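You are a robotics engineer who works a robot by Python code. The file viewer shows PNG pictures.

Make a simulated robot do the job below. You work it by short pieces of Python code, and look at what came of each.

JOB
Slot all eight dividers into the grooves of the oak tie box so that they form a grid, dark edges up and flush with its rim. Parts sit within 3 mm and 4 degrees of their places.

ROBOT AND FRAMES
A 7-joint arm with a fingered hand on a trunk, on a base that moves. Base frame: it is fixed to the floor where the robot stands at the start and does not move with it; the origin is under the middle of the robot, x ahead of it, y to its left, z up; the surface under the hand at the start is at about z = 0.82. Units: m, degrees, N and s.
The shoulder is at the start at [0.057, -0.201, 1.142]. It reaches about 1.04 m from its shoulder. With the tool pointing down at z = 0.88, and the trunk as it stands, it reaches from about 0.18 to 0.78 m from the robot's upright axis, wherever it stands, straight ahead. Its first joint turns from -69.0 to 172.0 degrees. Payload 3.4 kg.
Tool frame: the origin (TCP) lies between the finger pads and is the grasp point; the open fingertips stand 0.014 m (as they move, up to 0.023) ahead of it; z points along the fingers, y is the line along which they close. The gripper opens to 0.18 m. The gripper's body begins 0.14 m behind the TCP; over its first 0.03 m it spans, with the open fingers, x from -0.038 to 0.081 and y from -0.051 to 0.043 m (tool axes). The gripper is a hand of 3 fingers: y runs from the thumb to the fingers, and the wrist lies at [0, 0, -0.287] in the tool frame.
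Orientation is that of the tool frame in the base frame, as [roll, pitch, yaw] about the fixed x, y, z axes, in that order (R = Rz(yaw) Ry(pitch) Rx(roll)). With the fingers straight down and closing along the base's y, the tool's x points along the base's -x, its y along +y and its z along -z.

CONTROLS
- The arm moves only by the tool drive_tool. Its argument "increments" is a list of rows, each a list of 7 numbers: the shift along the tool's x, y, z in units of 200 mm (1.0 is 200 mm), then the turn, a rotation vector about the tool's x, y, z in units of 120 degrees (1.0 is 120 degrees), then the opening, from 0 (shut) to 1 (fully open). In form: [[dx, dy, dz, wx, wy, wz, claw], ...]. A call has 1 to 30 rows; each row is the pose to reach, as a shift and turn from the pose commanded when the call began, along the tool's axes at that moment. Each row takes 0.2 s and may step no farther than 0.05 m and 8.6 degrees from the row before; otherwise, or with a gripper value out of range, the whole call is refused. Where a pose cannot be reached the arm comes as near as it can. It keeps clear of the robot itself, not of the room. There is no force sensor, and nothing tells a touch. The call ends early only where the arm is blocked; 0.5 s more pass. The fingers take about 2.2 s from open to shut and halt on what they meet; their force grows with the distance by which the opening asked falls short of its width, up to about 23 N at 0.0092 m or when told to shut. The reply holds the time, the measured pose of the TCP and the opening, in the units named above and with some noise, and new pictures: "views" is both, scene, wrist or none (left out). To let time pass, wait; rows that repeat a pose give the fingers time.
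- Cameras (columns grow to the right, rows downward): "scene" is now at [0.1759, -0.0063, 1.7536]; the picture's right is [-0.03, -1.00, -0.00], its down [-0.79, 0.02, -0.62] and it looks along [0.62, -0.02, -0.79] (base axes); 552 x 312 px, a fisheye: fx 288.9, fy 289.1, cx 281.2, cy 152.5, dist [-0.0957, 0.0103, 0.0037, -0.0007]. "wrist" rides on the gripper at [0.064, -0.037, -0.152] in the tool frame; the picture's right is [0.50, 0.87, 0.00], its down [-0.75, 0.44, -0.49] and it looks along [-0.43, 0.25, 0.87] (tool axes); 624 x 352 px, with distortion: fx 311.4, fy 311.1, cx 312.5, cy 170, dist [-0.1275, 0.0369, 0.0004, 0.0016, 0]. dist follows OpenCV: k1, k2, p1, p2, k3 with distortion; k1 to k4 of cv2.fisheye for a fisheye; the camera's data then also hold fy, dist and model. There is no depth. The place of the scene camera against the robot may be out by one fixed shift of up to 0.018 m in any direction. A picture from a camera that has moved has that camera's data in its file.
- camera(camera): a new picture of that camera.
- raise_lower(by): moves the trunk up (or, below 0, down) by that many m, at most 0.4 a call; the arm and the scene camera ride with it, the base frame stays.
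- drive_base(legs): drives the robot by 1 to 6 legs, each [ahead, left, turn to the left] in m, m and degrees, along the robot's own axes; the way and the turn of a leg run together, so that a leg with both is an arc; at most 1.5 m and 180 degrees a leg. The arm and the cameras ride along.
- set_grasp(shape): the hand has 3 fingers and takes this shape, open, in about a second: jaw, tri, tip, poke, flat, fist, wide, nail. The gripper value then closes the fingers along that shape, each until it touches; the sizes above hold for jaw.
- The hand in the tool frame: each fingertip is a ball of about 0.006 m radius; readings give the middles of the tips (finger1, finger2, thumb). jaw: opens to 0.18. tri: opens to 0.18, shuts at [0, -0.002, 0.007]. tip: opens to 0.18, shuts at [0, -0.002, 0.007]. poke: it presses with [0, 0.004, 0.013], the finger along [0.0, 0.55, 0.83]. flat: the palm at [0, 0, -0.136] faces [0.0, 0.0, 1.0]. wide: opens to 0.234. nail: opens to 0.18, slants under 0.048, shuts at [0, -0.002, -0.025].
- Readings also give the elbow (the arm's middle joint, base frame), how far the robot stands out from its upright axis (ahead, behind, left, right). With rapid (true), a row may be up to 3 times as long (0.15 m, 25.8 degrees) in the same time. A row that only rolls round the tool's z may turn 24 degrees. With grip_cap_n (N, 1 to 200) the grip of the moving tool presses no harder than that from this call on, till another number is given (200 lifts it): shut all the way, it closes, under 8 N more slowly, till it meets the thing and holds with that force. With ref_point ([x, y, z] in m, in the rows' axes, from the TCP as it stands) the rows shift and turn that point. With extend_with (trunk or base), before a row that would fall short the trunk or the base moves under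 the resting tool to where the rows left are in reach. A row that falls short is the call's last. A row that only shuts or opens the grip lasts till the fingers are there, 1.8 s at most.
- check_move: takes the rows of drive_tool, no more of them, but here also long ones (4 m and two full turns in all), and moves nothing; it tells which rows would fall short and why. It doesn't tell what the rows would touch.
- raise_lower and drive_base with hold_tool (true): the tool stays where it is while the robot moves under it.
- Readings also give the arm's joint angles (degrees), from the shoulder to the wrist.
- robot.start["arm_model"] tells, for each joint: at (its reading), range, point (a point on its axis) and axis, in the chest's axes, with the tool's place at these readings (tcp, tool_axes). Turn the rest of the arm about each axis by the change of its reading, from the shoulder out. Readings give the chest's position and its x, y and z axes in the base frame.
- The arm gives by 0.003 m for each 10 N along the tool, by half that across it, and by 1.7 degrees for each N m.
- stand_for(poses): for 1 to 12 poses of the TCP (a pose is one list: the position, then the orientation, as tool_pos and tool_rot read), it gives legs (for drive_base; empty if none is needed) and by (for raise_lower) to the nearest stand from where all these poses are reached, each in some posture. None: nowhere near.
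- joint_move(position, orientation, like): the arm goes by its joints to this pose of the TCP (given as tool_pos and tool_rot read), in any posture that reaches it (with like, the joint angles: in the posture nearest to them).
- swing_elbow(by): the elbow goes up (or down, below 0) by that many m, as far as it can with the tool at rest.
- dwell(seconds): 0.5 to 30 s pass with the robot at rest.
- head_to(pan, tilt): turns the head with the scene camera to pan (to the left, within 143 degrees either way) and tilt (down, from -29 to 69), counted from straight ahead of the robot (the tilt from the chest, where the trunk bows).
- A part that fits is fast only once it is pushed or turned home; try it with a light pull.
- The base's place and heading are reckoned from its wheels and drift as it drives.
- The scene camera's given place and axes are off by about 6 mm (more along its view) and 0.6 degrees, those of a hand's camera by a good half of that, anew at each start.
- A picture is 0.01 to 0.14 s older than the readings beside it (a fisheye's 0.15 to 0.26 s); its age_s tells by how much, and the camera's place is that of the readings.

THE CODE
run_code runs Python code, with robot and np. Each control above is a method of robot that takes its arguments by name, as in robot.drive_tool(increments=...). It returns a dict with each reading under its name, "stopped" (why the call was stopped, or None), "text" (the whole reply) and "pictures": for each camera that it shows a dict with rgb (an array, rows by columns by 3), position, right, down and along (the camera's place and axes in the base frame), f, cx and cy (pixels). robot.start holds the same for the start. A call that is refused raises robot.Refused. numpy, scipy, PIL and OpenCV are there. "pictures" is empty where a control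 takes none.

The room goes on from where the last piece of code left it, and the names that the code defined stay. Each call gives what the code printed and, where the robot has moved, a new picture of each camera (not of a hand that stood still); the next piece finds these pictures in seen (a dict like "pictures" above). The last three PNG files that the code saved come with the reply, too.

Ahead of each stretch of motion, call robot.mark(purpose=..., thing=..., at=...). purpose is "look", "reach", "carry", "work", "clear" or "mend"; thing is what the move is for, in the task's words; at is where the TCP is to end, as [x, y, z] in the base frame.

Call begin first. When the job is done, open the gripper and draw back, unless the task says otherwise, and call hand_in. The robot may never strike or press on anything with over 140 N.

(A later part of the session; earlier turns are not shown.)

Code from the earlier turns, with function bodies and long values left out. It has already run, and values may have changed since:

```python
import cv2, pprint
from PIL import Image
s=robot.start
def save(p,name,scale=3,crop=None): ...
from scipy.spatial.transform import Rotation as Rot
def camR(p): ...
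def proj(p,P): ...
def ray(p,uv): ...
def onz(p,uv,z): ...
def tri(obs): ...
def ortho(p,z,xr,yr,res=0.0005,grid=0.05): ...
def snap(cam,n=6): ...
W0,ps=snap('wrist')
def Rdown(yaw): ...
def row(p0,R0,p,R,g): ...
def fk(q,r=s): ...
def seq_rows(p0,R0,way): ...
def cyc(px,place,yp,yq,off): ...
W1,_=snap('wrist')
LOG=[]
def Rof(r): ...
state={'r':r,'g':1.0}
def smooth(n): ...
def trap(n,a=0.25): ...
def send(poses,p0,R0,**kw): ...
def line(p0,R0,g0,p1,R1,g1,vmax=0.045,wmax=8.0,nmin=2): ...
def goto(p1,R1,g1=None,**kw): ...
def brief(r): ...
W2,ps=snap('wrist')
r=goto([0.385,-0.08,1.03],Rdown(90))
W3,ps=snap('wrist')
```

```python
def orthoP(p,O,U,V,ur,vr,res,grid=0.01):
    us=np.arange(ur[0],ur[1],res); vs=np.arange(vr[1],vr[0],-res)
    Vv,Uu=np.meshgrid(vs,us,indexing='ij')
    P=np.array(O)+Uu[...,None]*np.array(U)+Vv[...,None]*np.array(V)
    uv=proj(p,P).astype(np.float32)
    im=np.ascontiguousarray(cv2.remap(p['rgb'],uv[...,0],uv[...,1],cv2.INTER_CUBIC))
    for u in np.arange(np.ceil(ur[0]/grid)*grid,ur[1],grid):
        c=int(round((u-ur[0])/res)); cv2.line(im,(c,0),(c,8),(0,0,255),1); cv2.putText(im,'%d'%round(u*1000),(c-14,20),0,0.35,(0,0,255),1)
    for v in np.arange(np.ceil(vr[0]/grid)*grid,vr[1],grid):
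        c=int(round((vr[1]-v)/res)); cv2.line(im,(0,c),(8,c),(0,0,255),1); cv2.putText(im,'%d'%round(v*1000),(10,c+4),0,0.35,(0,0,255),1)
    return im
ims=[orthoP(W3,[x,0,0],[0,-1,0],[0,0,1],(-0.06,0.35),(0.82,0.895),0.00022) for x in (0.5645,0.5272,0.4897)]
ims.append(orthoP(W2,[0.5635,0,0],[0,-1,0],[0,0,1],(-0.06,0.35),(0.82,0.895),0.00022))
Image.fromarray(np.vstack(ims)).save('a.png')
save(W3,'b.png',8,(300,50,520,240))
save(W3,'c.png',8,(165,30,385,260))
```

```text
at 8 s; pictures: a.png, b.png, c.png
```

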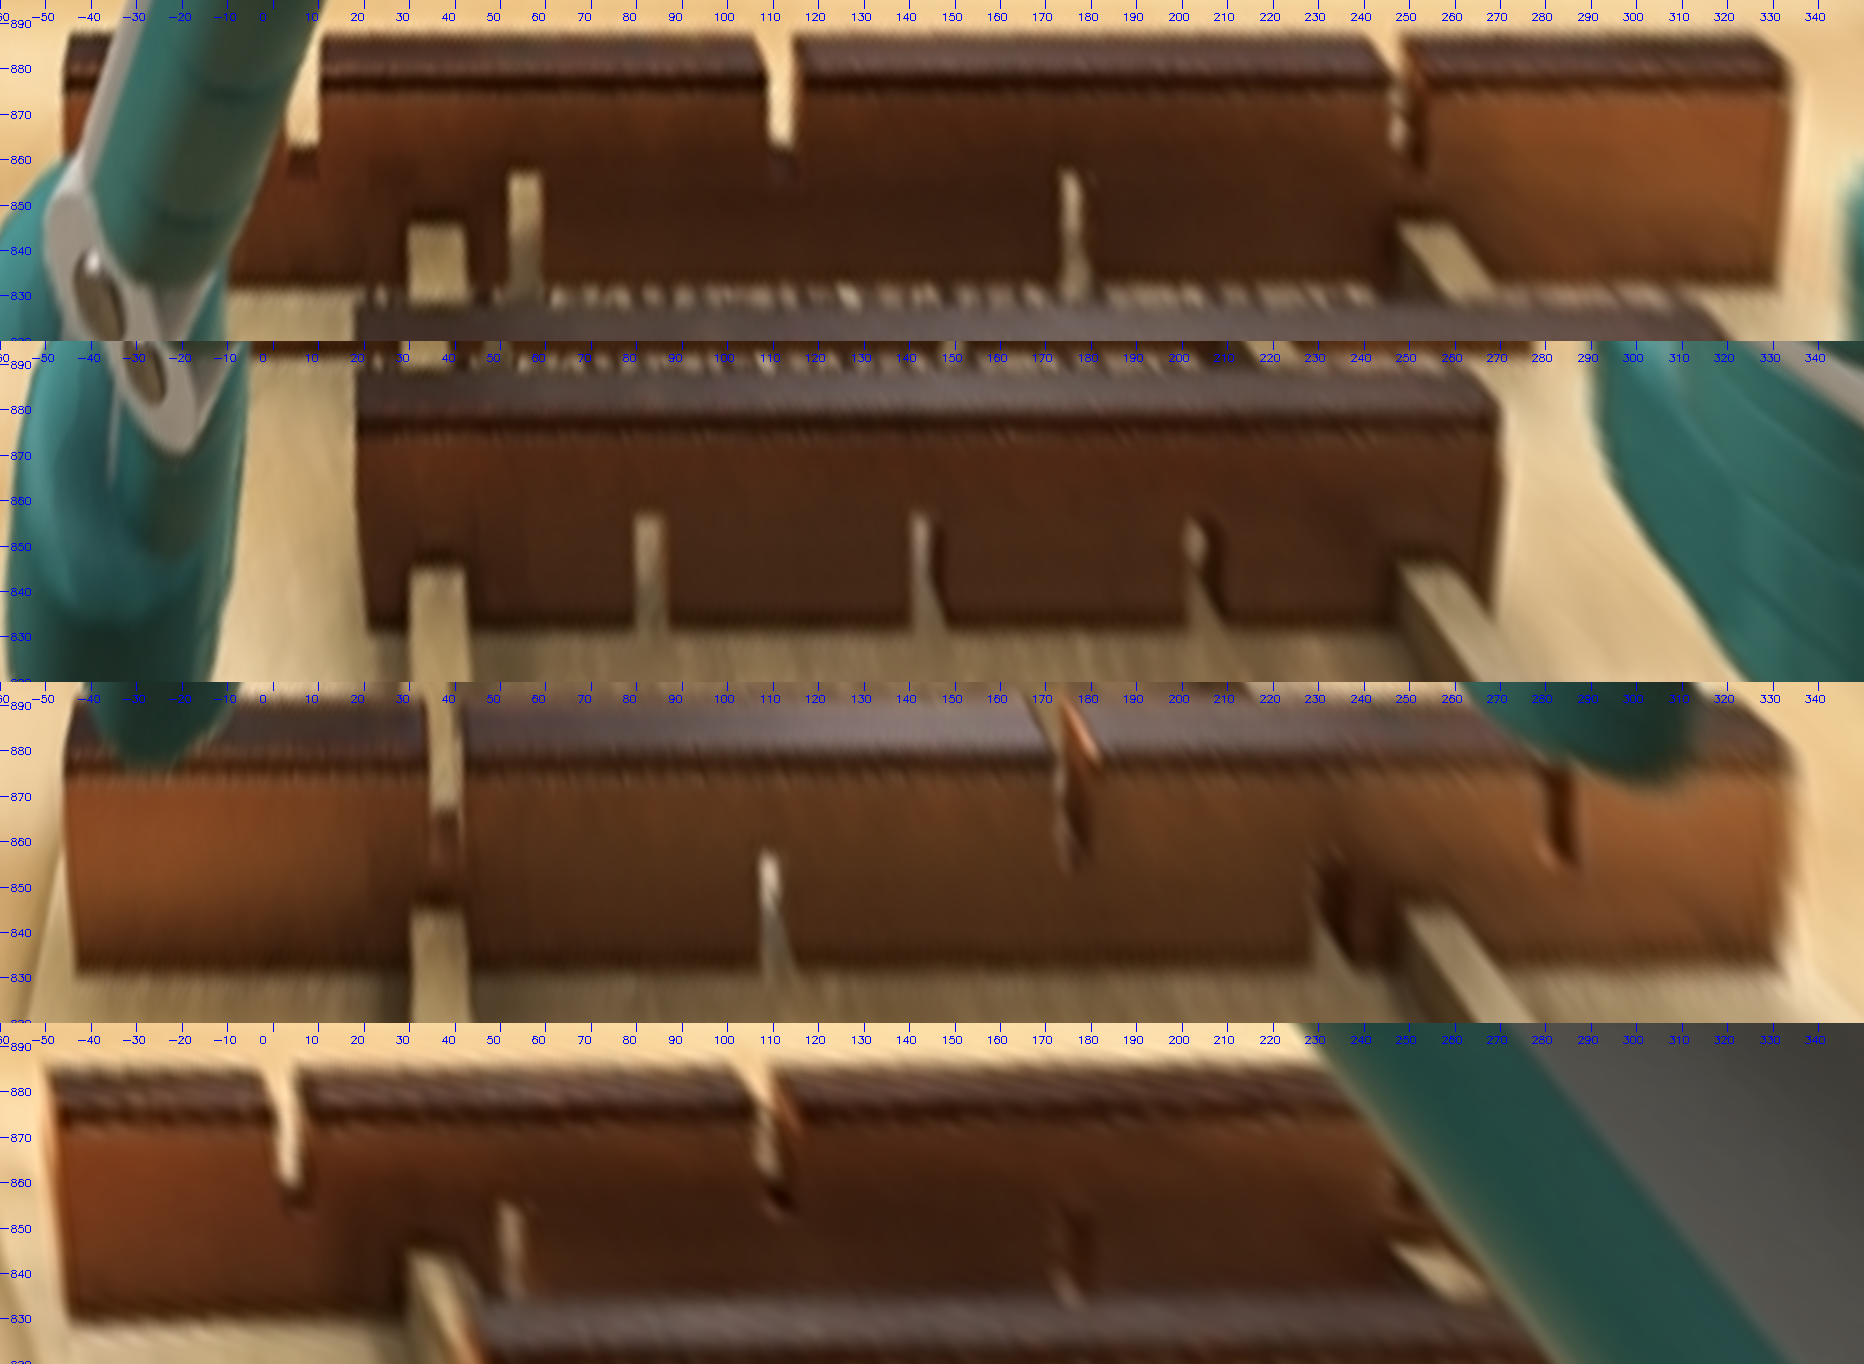

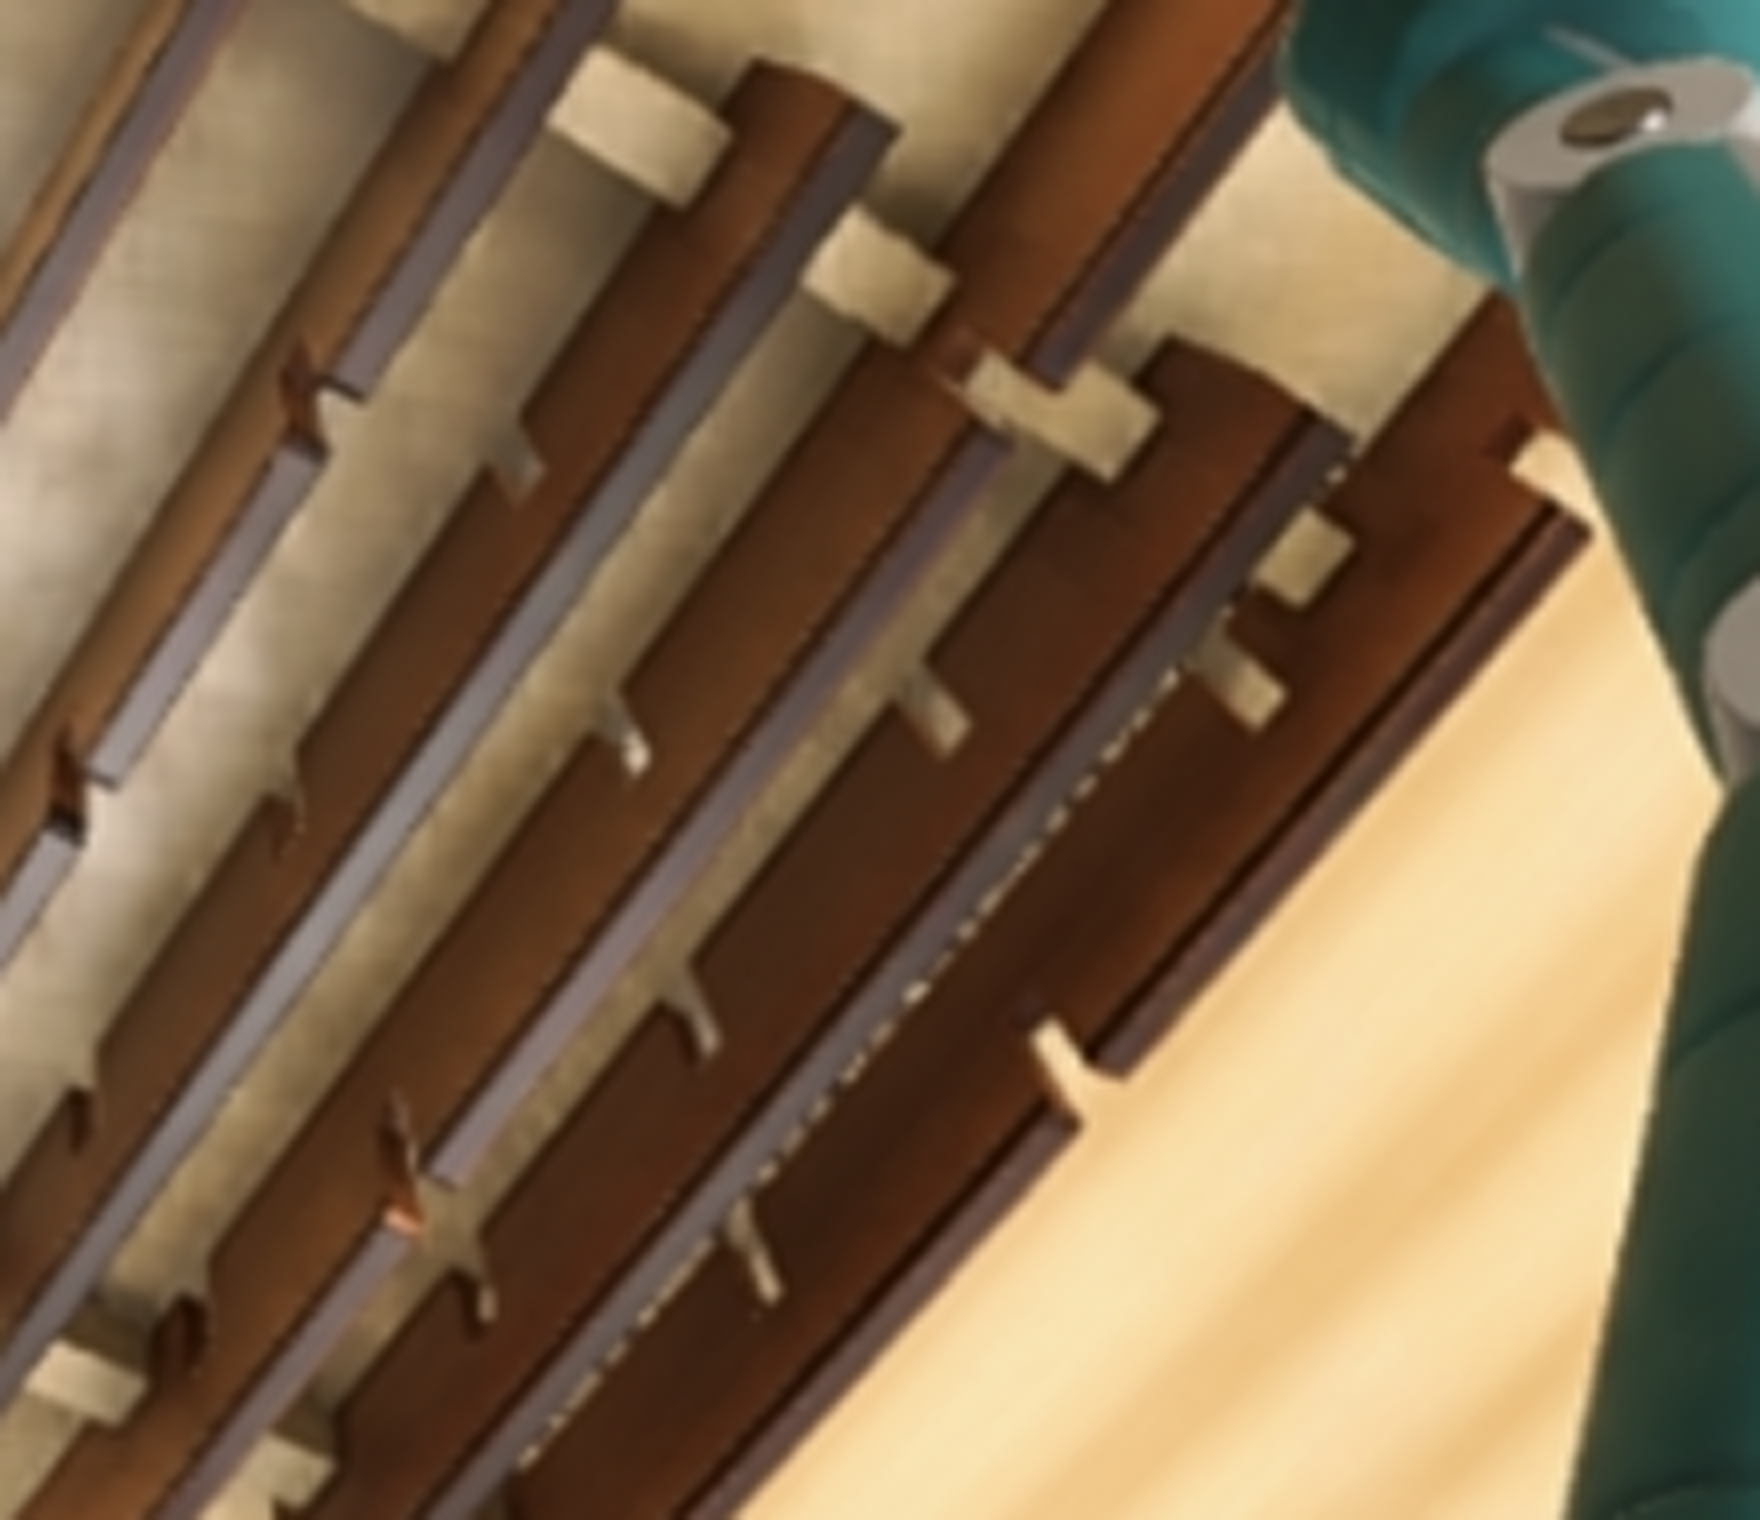

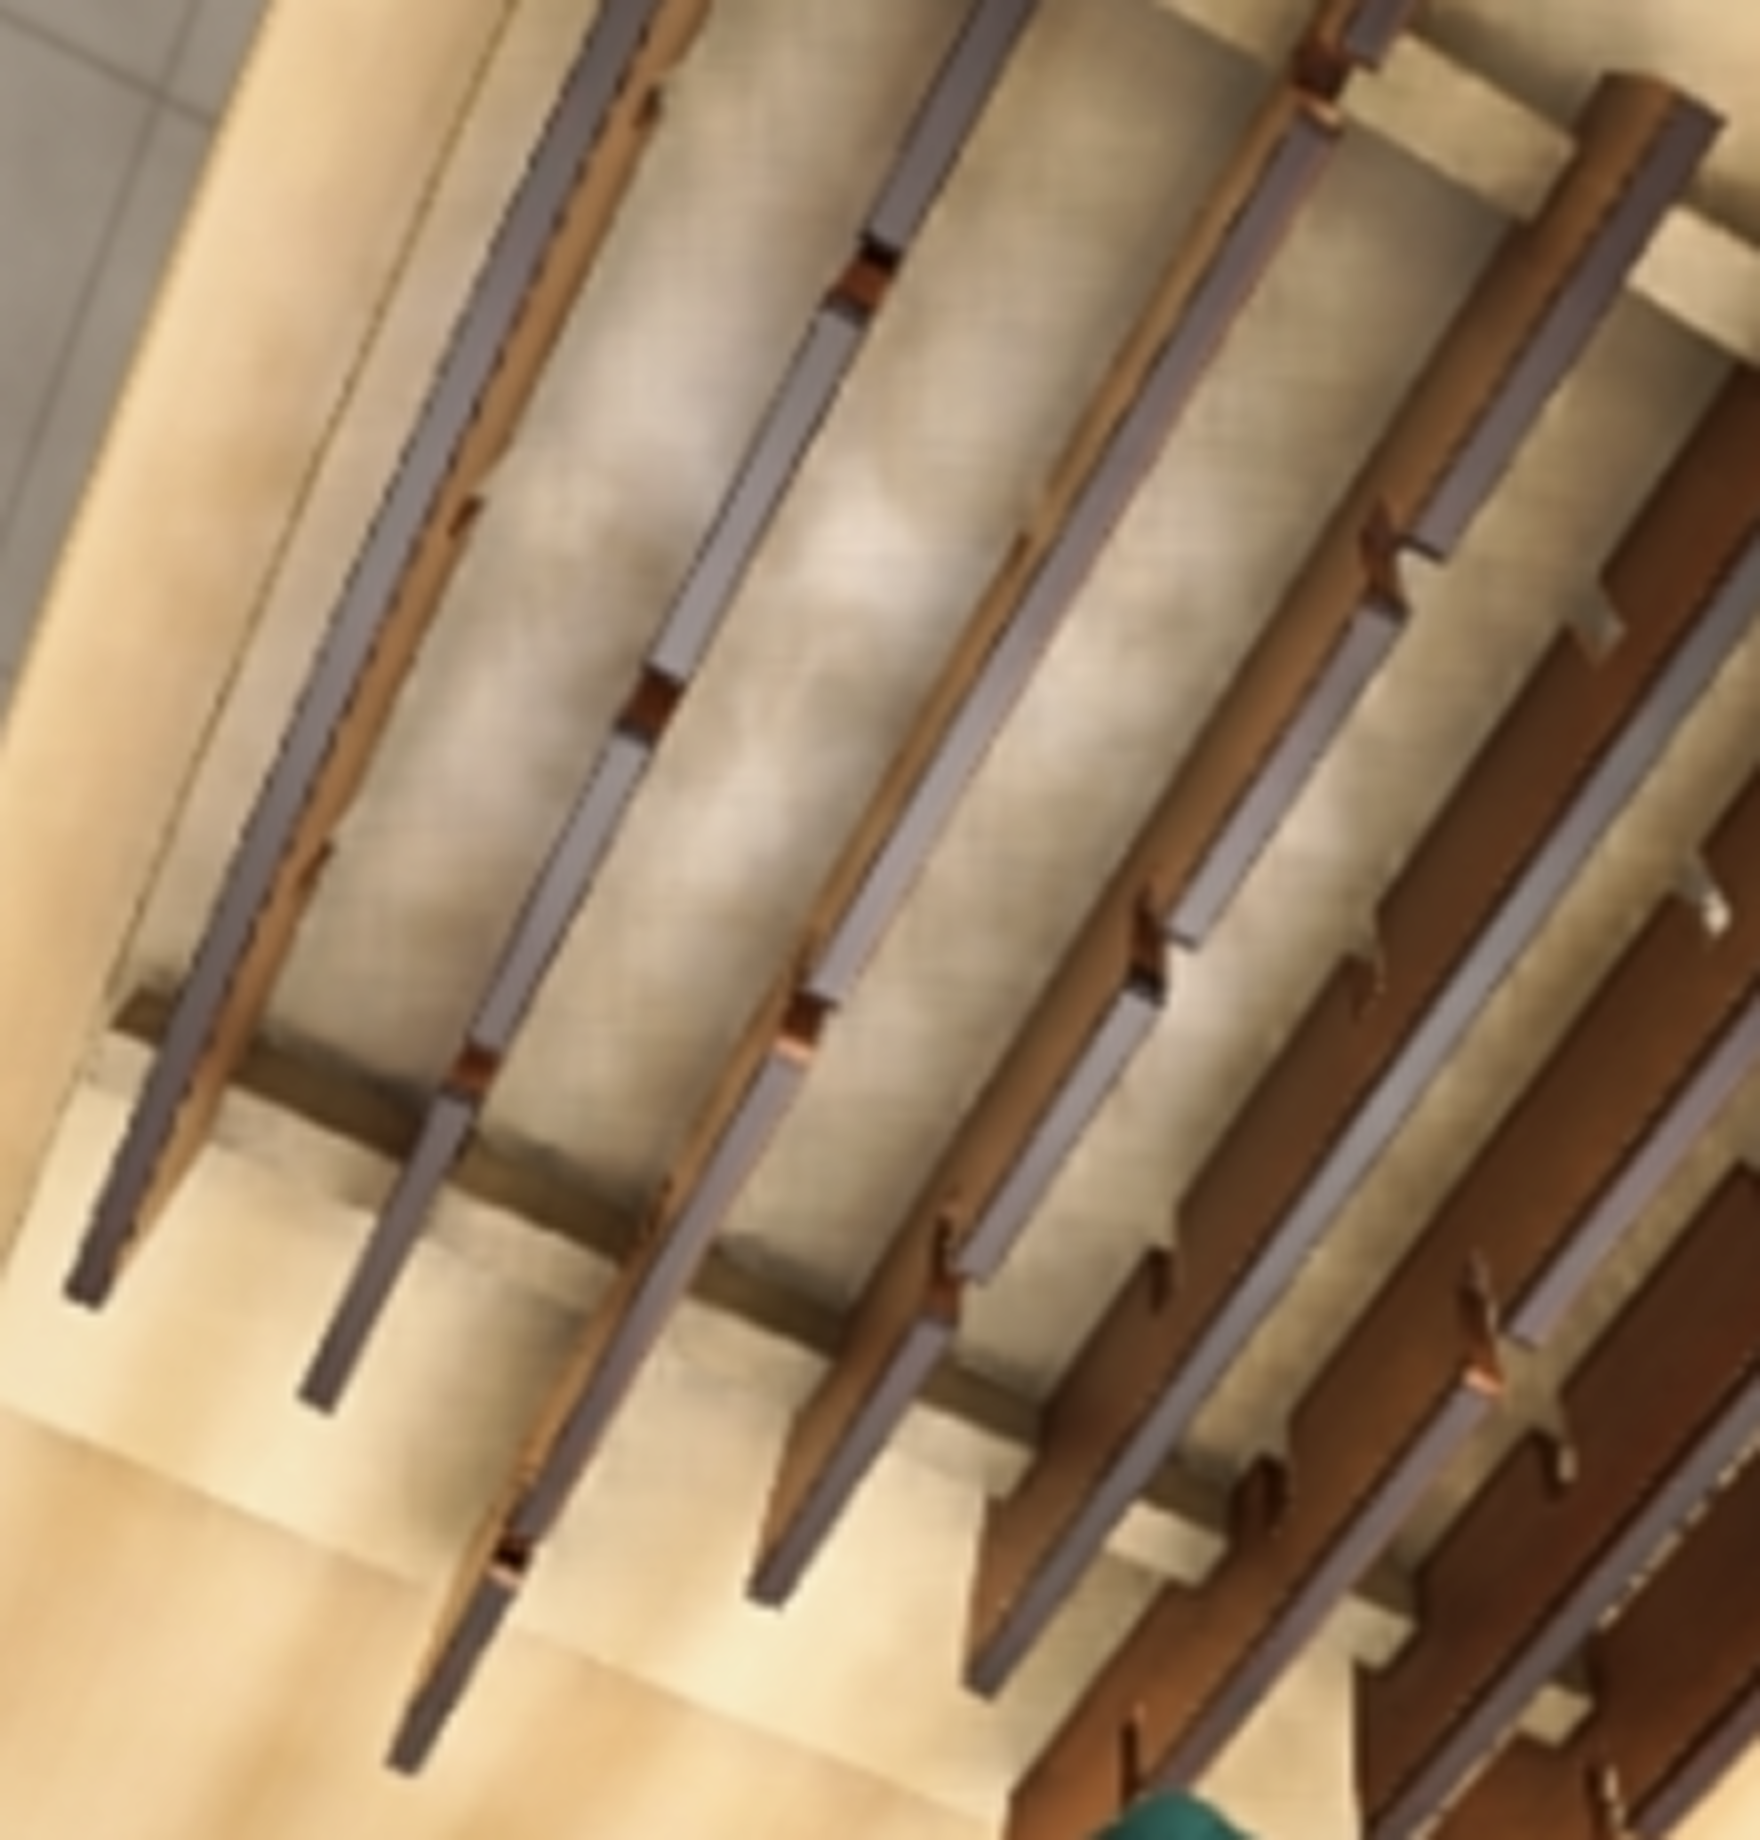

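```python
from scipy.optimize import least_squares
from scipy import ndimage as ndi
GEO=dict(a=0.1222,b=0.1868,gd=0.007,gw=0.0073,wo=0.014,Hb=0.048,
         g0=-0.1387,g1=-0.0888,g2=-0.0312,g3=0.0342,g4=0.1078,hx=0.0615,
         t=0.0055,H=0.048,Ls=0.253,Ll=0.381,nw=0.0072,nd=0.025,tp=0.0025,th=0.024,ch=0.0013,bias=0.0)
def gys(G): return [G['g%d'%i] for i in range(5)]
def gxs(G): return [-G['hx'],0,G['hx']]
# edge: (P0,P1,kind,n1,n2)
def box_edges(G):
    E=[];a,b,gd,gw,wo,Hb=[G[k] for k in ('a','b','gd','gw','wo','Hb')]
    for ax,(h,l,gs) in enumerate([(a,b,gys(G)),(b,a,gxs(G))]):
        for sg in (-1,1):
            P=(lambda d,s_,z:[sg*d,s_,z]) if ax==0 else (lambda d,s_,z:[s_,sg*d,z])
            cuts=[-l]+[g+e*gw/2 for g in gs for e in (-1,1)]+[l]
            for i in range(0,len(cuts),2):
                E.append((P(h,cuts[i],0),P(h,cuts[i+1],0),'rim'))
                E.append((P(h,cuts[i],-Hb),P(h,cuts[i+1],-Hb),'floor'))
            for g in gs:
                for e in (-1,1):
                    E.append((P(h,g+e*gw/2,0),P(h+gd,g+e*gw/2,0),'gside'))
                E.append((P(h+gd,g-gw/2,0),P(h+gd,g+gw/2,0),'gbot'))
    return np.array([e[0] for e in E]),np.array([e[1] for e in E]),[e[2] for e in E]
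def box_occ(G):
    B=[];a,b,gd,gw,wo,Hb=[G[k] for k in ('a','b','gd','gw','wo','Hb')]
    for ax,(h,l,gs) in enumerate([(a,b,gys(G)),(b,a,gxs(G))]):
        for sg in (-1,1):
            P=(lambda d,s_,z:[sg*d,s_,z]) if ax==0 else (lambda d,s_,z:[s_,sg*d,z])
            cuts=[-l-gd]+[g+e*gw/2 for g in gs for e in (-1,1)]+[l+gd]
            for i in range(0,len(cuts),2): B.append((P(h,cuts[i],-Hb),P(h+gd,cuts[i+1],0)))
            B.append((P(h+gd,-l-wo,-Hb),P(h+wo,l+wo,0)))
    B=np.array(B); return B.min(1),B.max(1)
# divider frame: x along its length, y thickness, z up, origin at middle of top edge. long: +x = box's +y end
def notches(G,kind):
    if kind=='L': return G['Ll'],[(g,i%2==0) for i,g in enumerate(gys(G))]
    return G['Ls'],[(g,kind=='U') for g in gxs(G)]
def div_outline(G,kind):
    L,N=notches(G,kind);H,nw,nd,tp,th,ch=[G[k] for k in ('H','nw','nd','tp','th','ch')]
    O=[(-L/2,0,'top')]
    for g,up in N:
        if up: O+=[(g-nw/2-ch,0,'ch'),(g-nw/2,-0.003,'nside'),(g-nw/2,-nd,'nbot'),(g+nw/2,-nd,'nside'),(g+nw/2,-0.003,'ch'),(g+nw/2+ch,0,'top')]
    O+=[(L/2,0,'end'),(L/2,-H+th,'taper'),(L/2-tp,-H,'bot')]
    for g,up in N[::-1]:
        if not up: O+=[(g+nw/2,-H,'nside'),(g+nw/2,-H+nd,'nbot'),(g-nw/2,-H+nd,'nside'),(g-nw/2,-H,'bot')]
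    O+=[(-L/2+tp,-H,'taper'),(-L/2,-H+th,'end')]
    return O
def div_edges(G,kind,normals=False):
    O=div_outline(G,kind);t=G['t']/2;n=len(O);A=[];B=[];K=[];N1=[];N2=[]
    def nr(i):
        d=np.array(O[(i+1)%n][:2])-O[i][:2];d/=np.linalg.norm(d);return [-d[1],0,d[0]]
    for i in range(n):
        p,q=O[i],O[(i+1)%n]
        for sg in (-1,1):
            A.append([p[0],sg*t,p[1]]);B.append([q[0],sg*t,q[1]]);K.append(p[2])
            if normals: N1.append([0,sg,0]);N2.append(nr(i))
        A.append([p[0],-t,p[1]]);B.append([p[0],t,p[1]]);K.append('x_'+O[i-1][2]+'_'+p[2])
        if normals: N1.append(nr((i-1)%n));N2.append(nr(i))
    if normals: return np.array(A),np.array(B),K,np.array(N1,float),np.array(N2,float)
    return np.array(A),np.array(B),K
def div_occ(G,kind):
    L,N=notches(G,kind);H,nw,nd,tp,t=[G[k] for k in ('H','nw','nd','tp','t')];t/=2
    cuts=[-L/2+tp]+[g+e*nw/2 for g,_ in N for e in (-1,1)]+[L/2-tp];B=[]
    for i in range(0,len(cuts),2): B.append(([cuts[i],-t,-H],[cuts[i+1],t,0]))
    for g,up in N: B.append(([g-nw/2,-t,-H if up else -H+nd],[g+nw/2,t,-nd if up else 0]))
    for e in(-1,1): B.append(([e*(L/2-tp),-t,-H+G['th']],[e*L/2,t,0]))
    B=np.array(B); return B.min(1),B.max(1)
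def occluded(C,P,lo,hi,R,t,shrink=0.0002):
    c=(C-t)@R; p=(P-t)@R; d=p-c
    with np.errstate(divide='ignore',invalid='ignore'):
        t1=(lo[None]+shrink-c)/d[:,None];t2=(hi[None]-shrink-c)/d[:,None]
    tn=np.minimum(t1,t2).max(2);tf=np.maximum(t1,t2).min(2)
    return ((tn<tf)&(tn<1)&(tf>0)).any(1)
MOPEN=np.zeros((352,624),np.uint8)
for poly in ([(100,60),(106,40),(130,28),(155,36),(166,56),(160,74),(145,92),(132,118),(108,152),(125,250),(158,352),(36,352),(36,145),(42,118),(66,110),(104,78)],
             [(292,275),(300,254),(312,250),(326,258),(332,280),(328,352),(295,352)],
             [(457,58),(464,36),(487,26),(515,34),(528,54),(528,70),(556,110),(575,120),(582,220),(577,352),(465,352),(485,270),(509,150),(486,90),(465,76)]):
    cv2.fillPoly(MOPEN,[np.array(poly,np.int32)],1)
MOPEN=cv2.dilate(MOPEN,np.ones((5,5),np.uint8))
for W in (W0,W1,W2,W3): W['mask']=MOPEN
def T6(v): return Rot.from_rotvec(v[3:]).as_matrix(),np.array(v[:3])
def Tpose(v): return Rot.from_euler('xyz',v[3:]).as_matrix(),np.array(v[:3])   # x,y,z,roll,pitch,yaw (rad)
def camfix(W,mount,dv=np.zeros(6)):
    q=dict(W);Rc=camR(W)  # rows = axes
    q['position']=W['position']+Rc.T@mount[:3]+dv[:3]
    M=Rot.from_rotvec(dv[3:]).as_matrix()@Rc.T@Rot.from_rotvec(mount[3:]).as_matrix()
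    q['right'],q['down'],q['along']=M.T; return q
def edges_of(G,kind): return box_edges(G) if kind=='B' else div_edges(G,kind)
def occ_of(G,kind): return box_occ(G) if kind=='B' else div_occ(G,kind)
def measure(cam,G,objs,use,extra_occ=(),rng=2.5,seg=7,minc=12,kinds=None):
    # objs: name->(kind,R,t). returns list of measured edge points
    img=cam['rgb'].astype(float); C=cam['position']; out=[]
    if 'spl' not in cam: cam['spl']=[ndi.spline_filter(img[...,c],3) for c in range(3)]
    occs=[(*occ_of(G,k),R,t) for k,R,t in objs.values()]+list(extra_occ)
    for nm in use:
        kind,R,t=objs[nm]
        if kind=='B': A,B,K=box_edges(G);N1=None
        else: A,B,K,N1,N2=div_edges(G,kind,True)
        for i in range(len(A)):
            if kinds is not None and not kinds(nm,K[i]): continue
            a=R@A[i]+t;b=R@B[i]+t
            if N1 is not None:
                v=C-(a+b)/2; v/=np.linalg.norm(v)
                if (v@R@N1[i])*(v@R@N2[i])>0: continue
            ss=np.linspace(0,1,41);P=a+(b-a)*ss[:,None]
            Xc=(P-C)@camR(cam).T
            ok=(Xc[:,2]>0.03)&(np.hypot(Xc[:,0],Xc[:,1])<1.45*Xc[:,2])
            if not ok.any(): continue
            uv=proj(cam,P);sl=np.r_[0,np.cumsum(np.linalg.norm(np.diff(uv,axis=0),axis=1)*(ok[1:]&ok[:-1]))]
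            Lp=sl[-1]
            if Lp<3.2: continue
            m=min(1.8,Lp*0.36);n=max(1,int((Lp-2*m)/seg));hl=(Lp-2*m)/n/2
            cen=m+hl*(2*np.arange(n)+1)
            sm=np.interp(cen[:,None]+hl*np.linspace(-1,1,7)[None],sl,ss)
            P=a+(b-a)*sm[...,None];uv=proj(cam,P)
            vis=np.ones(P.shape[:2],bool)
            for o in occs: vis&=~occluded(C,P.reshape(-1,3),*o).reshape(vis.shape)
            inb=(uv[...,0]>4)&(uv[...,0]<619)&(uv[...,1]>4)&(uv[...,1]<347)
            vis&=inb
            if 'mask' in cam: vis&=cam['mask'][np.clip(uv[...,1].round().astype(int),0,351),np.clip(uv[...,0].round().astype(int),0,623)]==0
            for j in np.where(vis.all(1))[0]:
                tg=uv[j,-1]-uv[j,0];tg/=np.linalg.norm(tg);nn=np.array([-tg[1],tg[0]])
                ds=np.arange(-rng-0.6,rng+0.61,0.1)
                Q=uv[j][:,None]+ds[None,:,None]*nn
                pr=np.stack([ndi.map_coordinates(cam['spl'][c],[Q[...,1],Q[...,0]],order=3,prefilter=False,mode='nearest') for c in range(3)],-1).mean(0)
                g=(pr[10:]-pr[:-10]);dd=ds[5:-5]
                lum=g.mean(1); gm=np.sqrt((g**2).mean(1))
                k=np.argmax(gm*np.exp(-0.5*(dd/(rng*1.0))**2*0.6))
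                while 0<k<len(gm)-1 and gm[k+1]>gm[k]:k+=1
                while 0<k<len(gm)-1 and gm[k-1]>gm[k]:k-=1
                if k==0 or k==len(gm)-1 or gm[k]<minc: continue
                d=dd[k]+0.1*0.5*(gm[k-1]-gm[k+1])/(gm[k-1]-2*gm[k]+gm[k+1]-1e-9)
                out.append(dict(nm=nm,i=i,s=sm[j,3],uv=uv[j,3]+d*nn,n=nn,pol=np.sign(lum[k]),c=gm[k],K=K[i],w=min(1,gm[k]/40)*min(1,np.sqrt((2*hl+1)/6)),d=d))
    return out
def pack(ms):
    o={}
    for nm in set(m['nm'] for m in ms):
        l=[m for m in ms if m['nm']==nm]; o[nm]={k:np.array([m[k] for m in l]) for k in ('i','s','uv','n','pol','w','K')}
    return o
def resid(cam,G,objs,pk,cache,raw=False):
    res=[]
    for nm in sorted(pk):
        m=pk[nm];kind,R,t=objs[nm]
        if kind not in cache: cache[kind]=edges_of(G,kind)
        A,B,_=cache[kind];P=(A[m['i']]+(B[m['i']]-A[m['i']])*m['s'][:,None])@R.T+t
        e=((m['uv']-proj(cam,P))*m['n']).sum(1)+G['bias']*m['pol']
        res.append(e if raw else e*m['w'])
    return np.concatenate(res) if res else np.zeros(0)
def draw(cam,G,objs,ms=(),scale=3,crop=None,name=None,extra_occ=(),only=None):
    crop=crop or (0,0,624,352)
    im=cv2.resize(cam['rgb'][crop[1]:crop[3],crop[0]:crop[2]],None,fx=scale,fy=scale,interpolation=cv2.INTER_CUBIC)
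    f=lambda uv:(uv-np.array(crop[:2])+0.5)*scale-0.5
    occs=[(*occ_of(G,k),R,t) for k,R,t in objs.values()]+list(extra_occ)
    for nm,(kind,R,t) in objs.items():
        if only and nm not in only: continue
        A,B,K=edges_of(G,kind)
        for a,b in zip(A,B):
            n=max(3,int(np.linalg.norm(b-a)/0.0012));P=(a+(b-a)*np.linspace(0,1,n)[:,None])@R.T+t
            Xc=(P-cam['position'])@camR(cam).T
            v=(Xc[:,2]>0.03)&(np.hypot(Xc[:,0],Xc[:,1])<1.45*Xc[:,2])
            for o in occs: v&=~occluded(cam['position'],P,*o)
            for q in f(proj(cam,P[v])).round().astype(int):
                if 0<=q[0]<im.shape[1] and 0<=q[1]<im.shape[0]: cv2.circle(im,tuple(int(x) for x in q),1 if scale>4 else 0,(0,255,255) if kind!='B' else (255,0,255),-1)
    for m in ms:
        q=f(m['uv']).round().astype(int); cv2.circle(im,(int(q[0]),int(q[1])),2,(255,0,0),-1)
    if name: Image.fromarray(im).save(name)
    return im
# initial parameter set
hp=np.pi/2
PAR={'mount':np.zeros(6),'box':np.array([0.4272,0.3697,0.88,0,0,-0.002])}
KIND={'box':'B','r0':'D','r1':'U','r2':'L','r3':'U','r4':'D','r5':'L','r6':'D','r7':'L'}
for i in range(8): PAR['r%d'%i]=np.array([0.3055+0.03735*i,-0.1448,0.8795,0,0,hp if i!=7 else -hp])
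def objs_of(P,names): return {n:(KIND[n],*Tpose(P[n])) for n in names}
allo=list(KIND)
def rails(P):
    lo=np.array([[0.28,-0.0425,0.82],[0.28,-0.259,0.82]]);hi=np.array([[0.59,-0.0305,0.846],[0.59,-0.247,0.846]])
    return [(lo,hi,np.eye(3),np.zeros(3))]
o=objs_of(PAR,allo)
for W,nm in ((W3,'a.png'),(W2,'b.png'),(W1,'c.png')):
    ms=measure(W,GEO,o,allo,rails(PAR)); print(len(ms)); draw(W,GEO,o,ms,3,None,nm,rails(PAR))
```

```text
479
316
173
at 8 s; pictures: a.png, b.png, c.png
```

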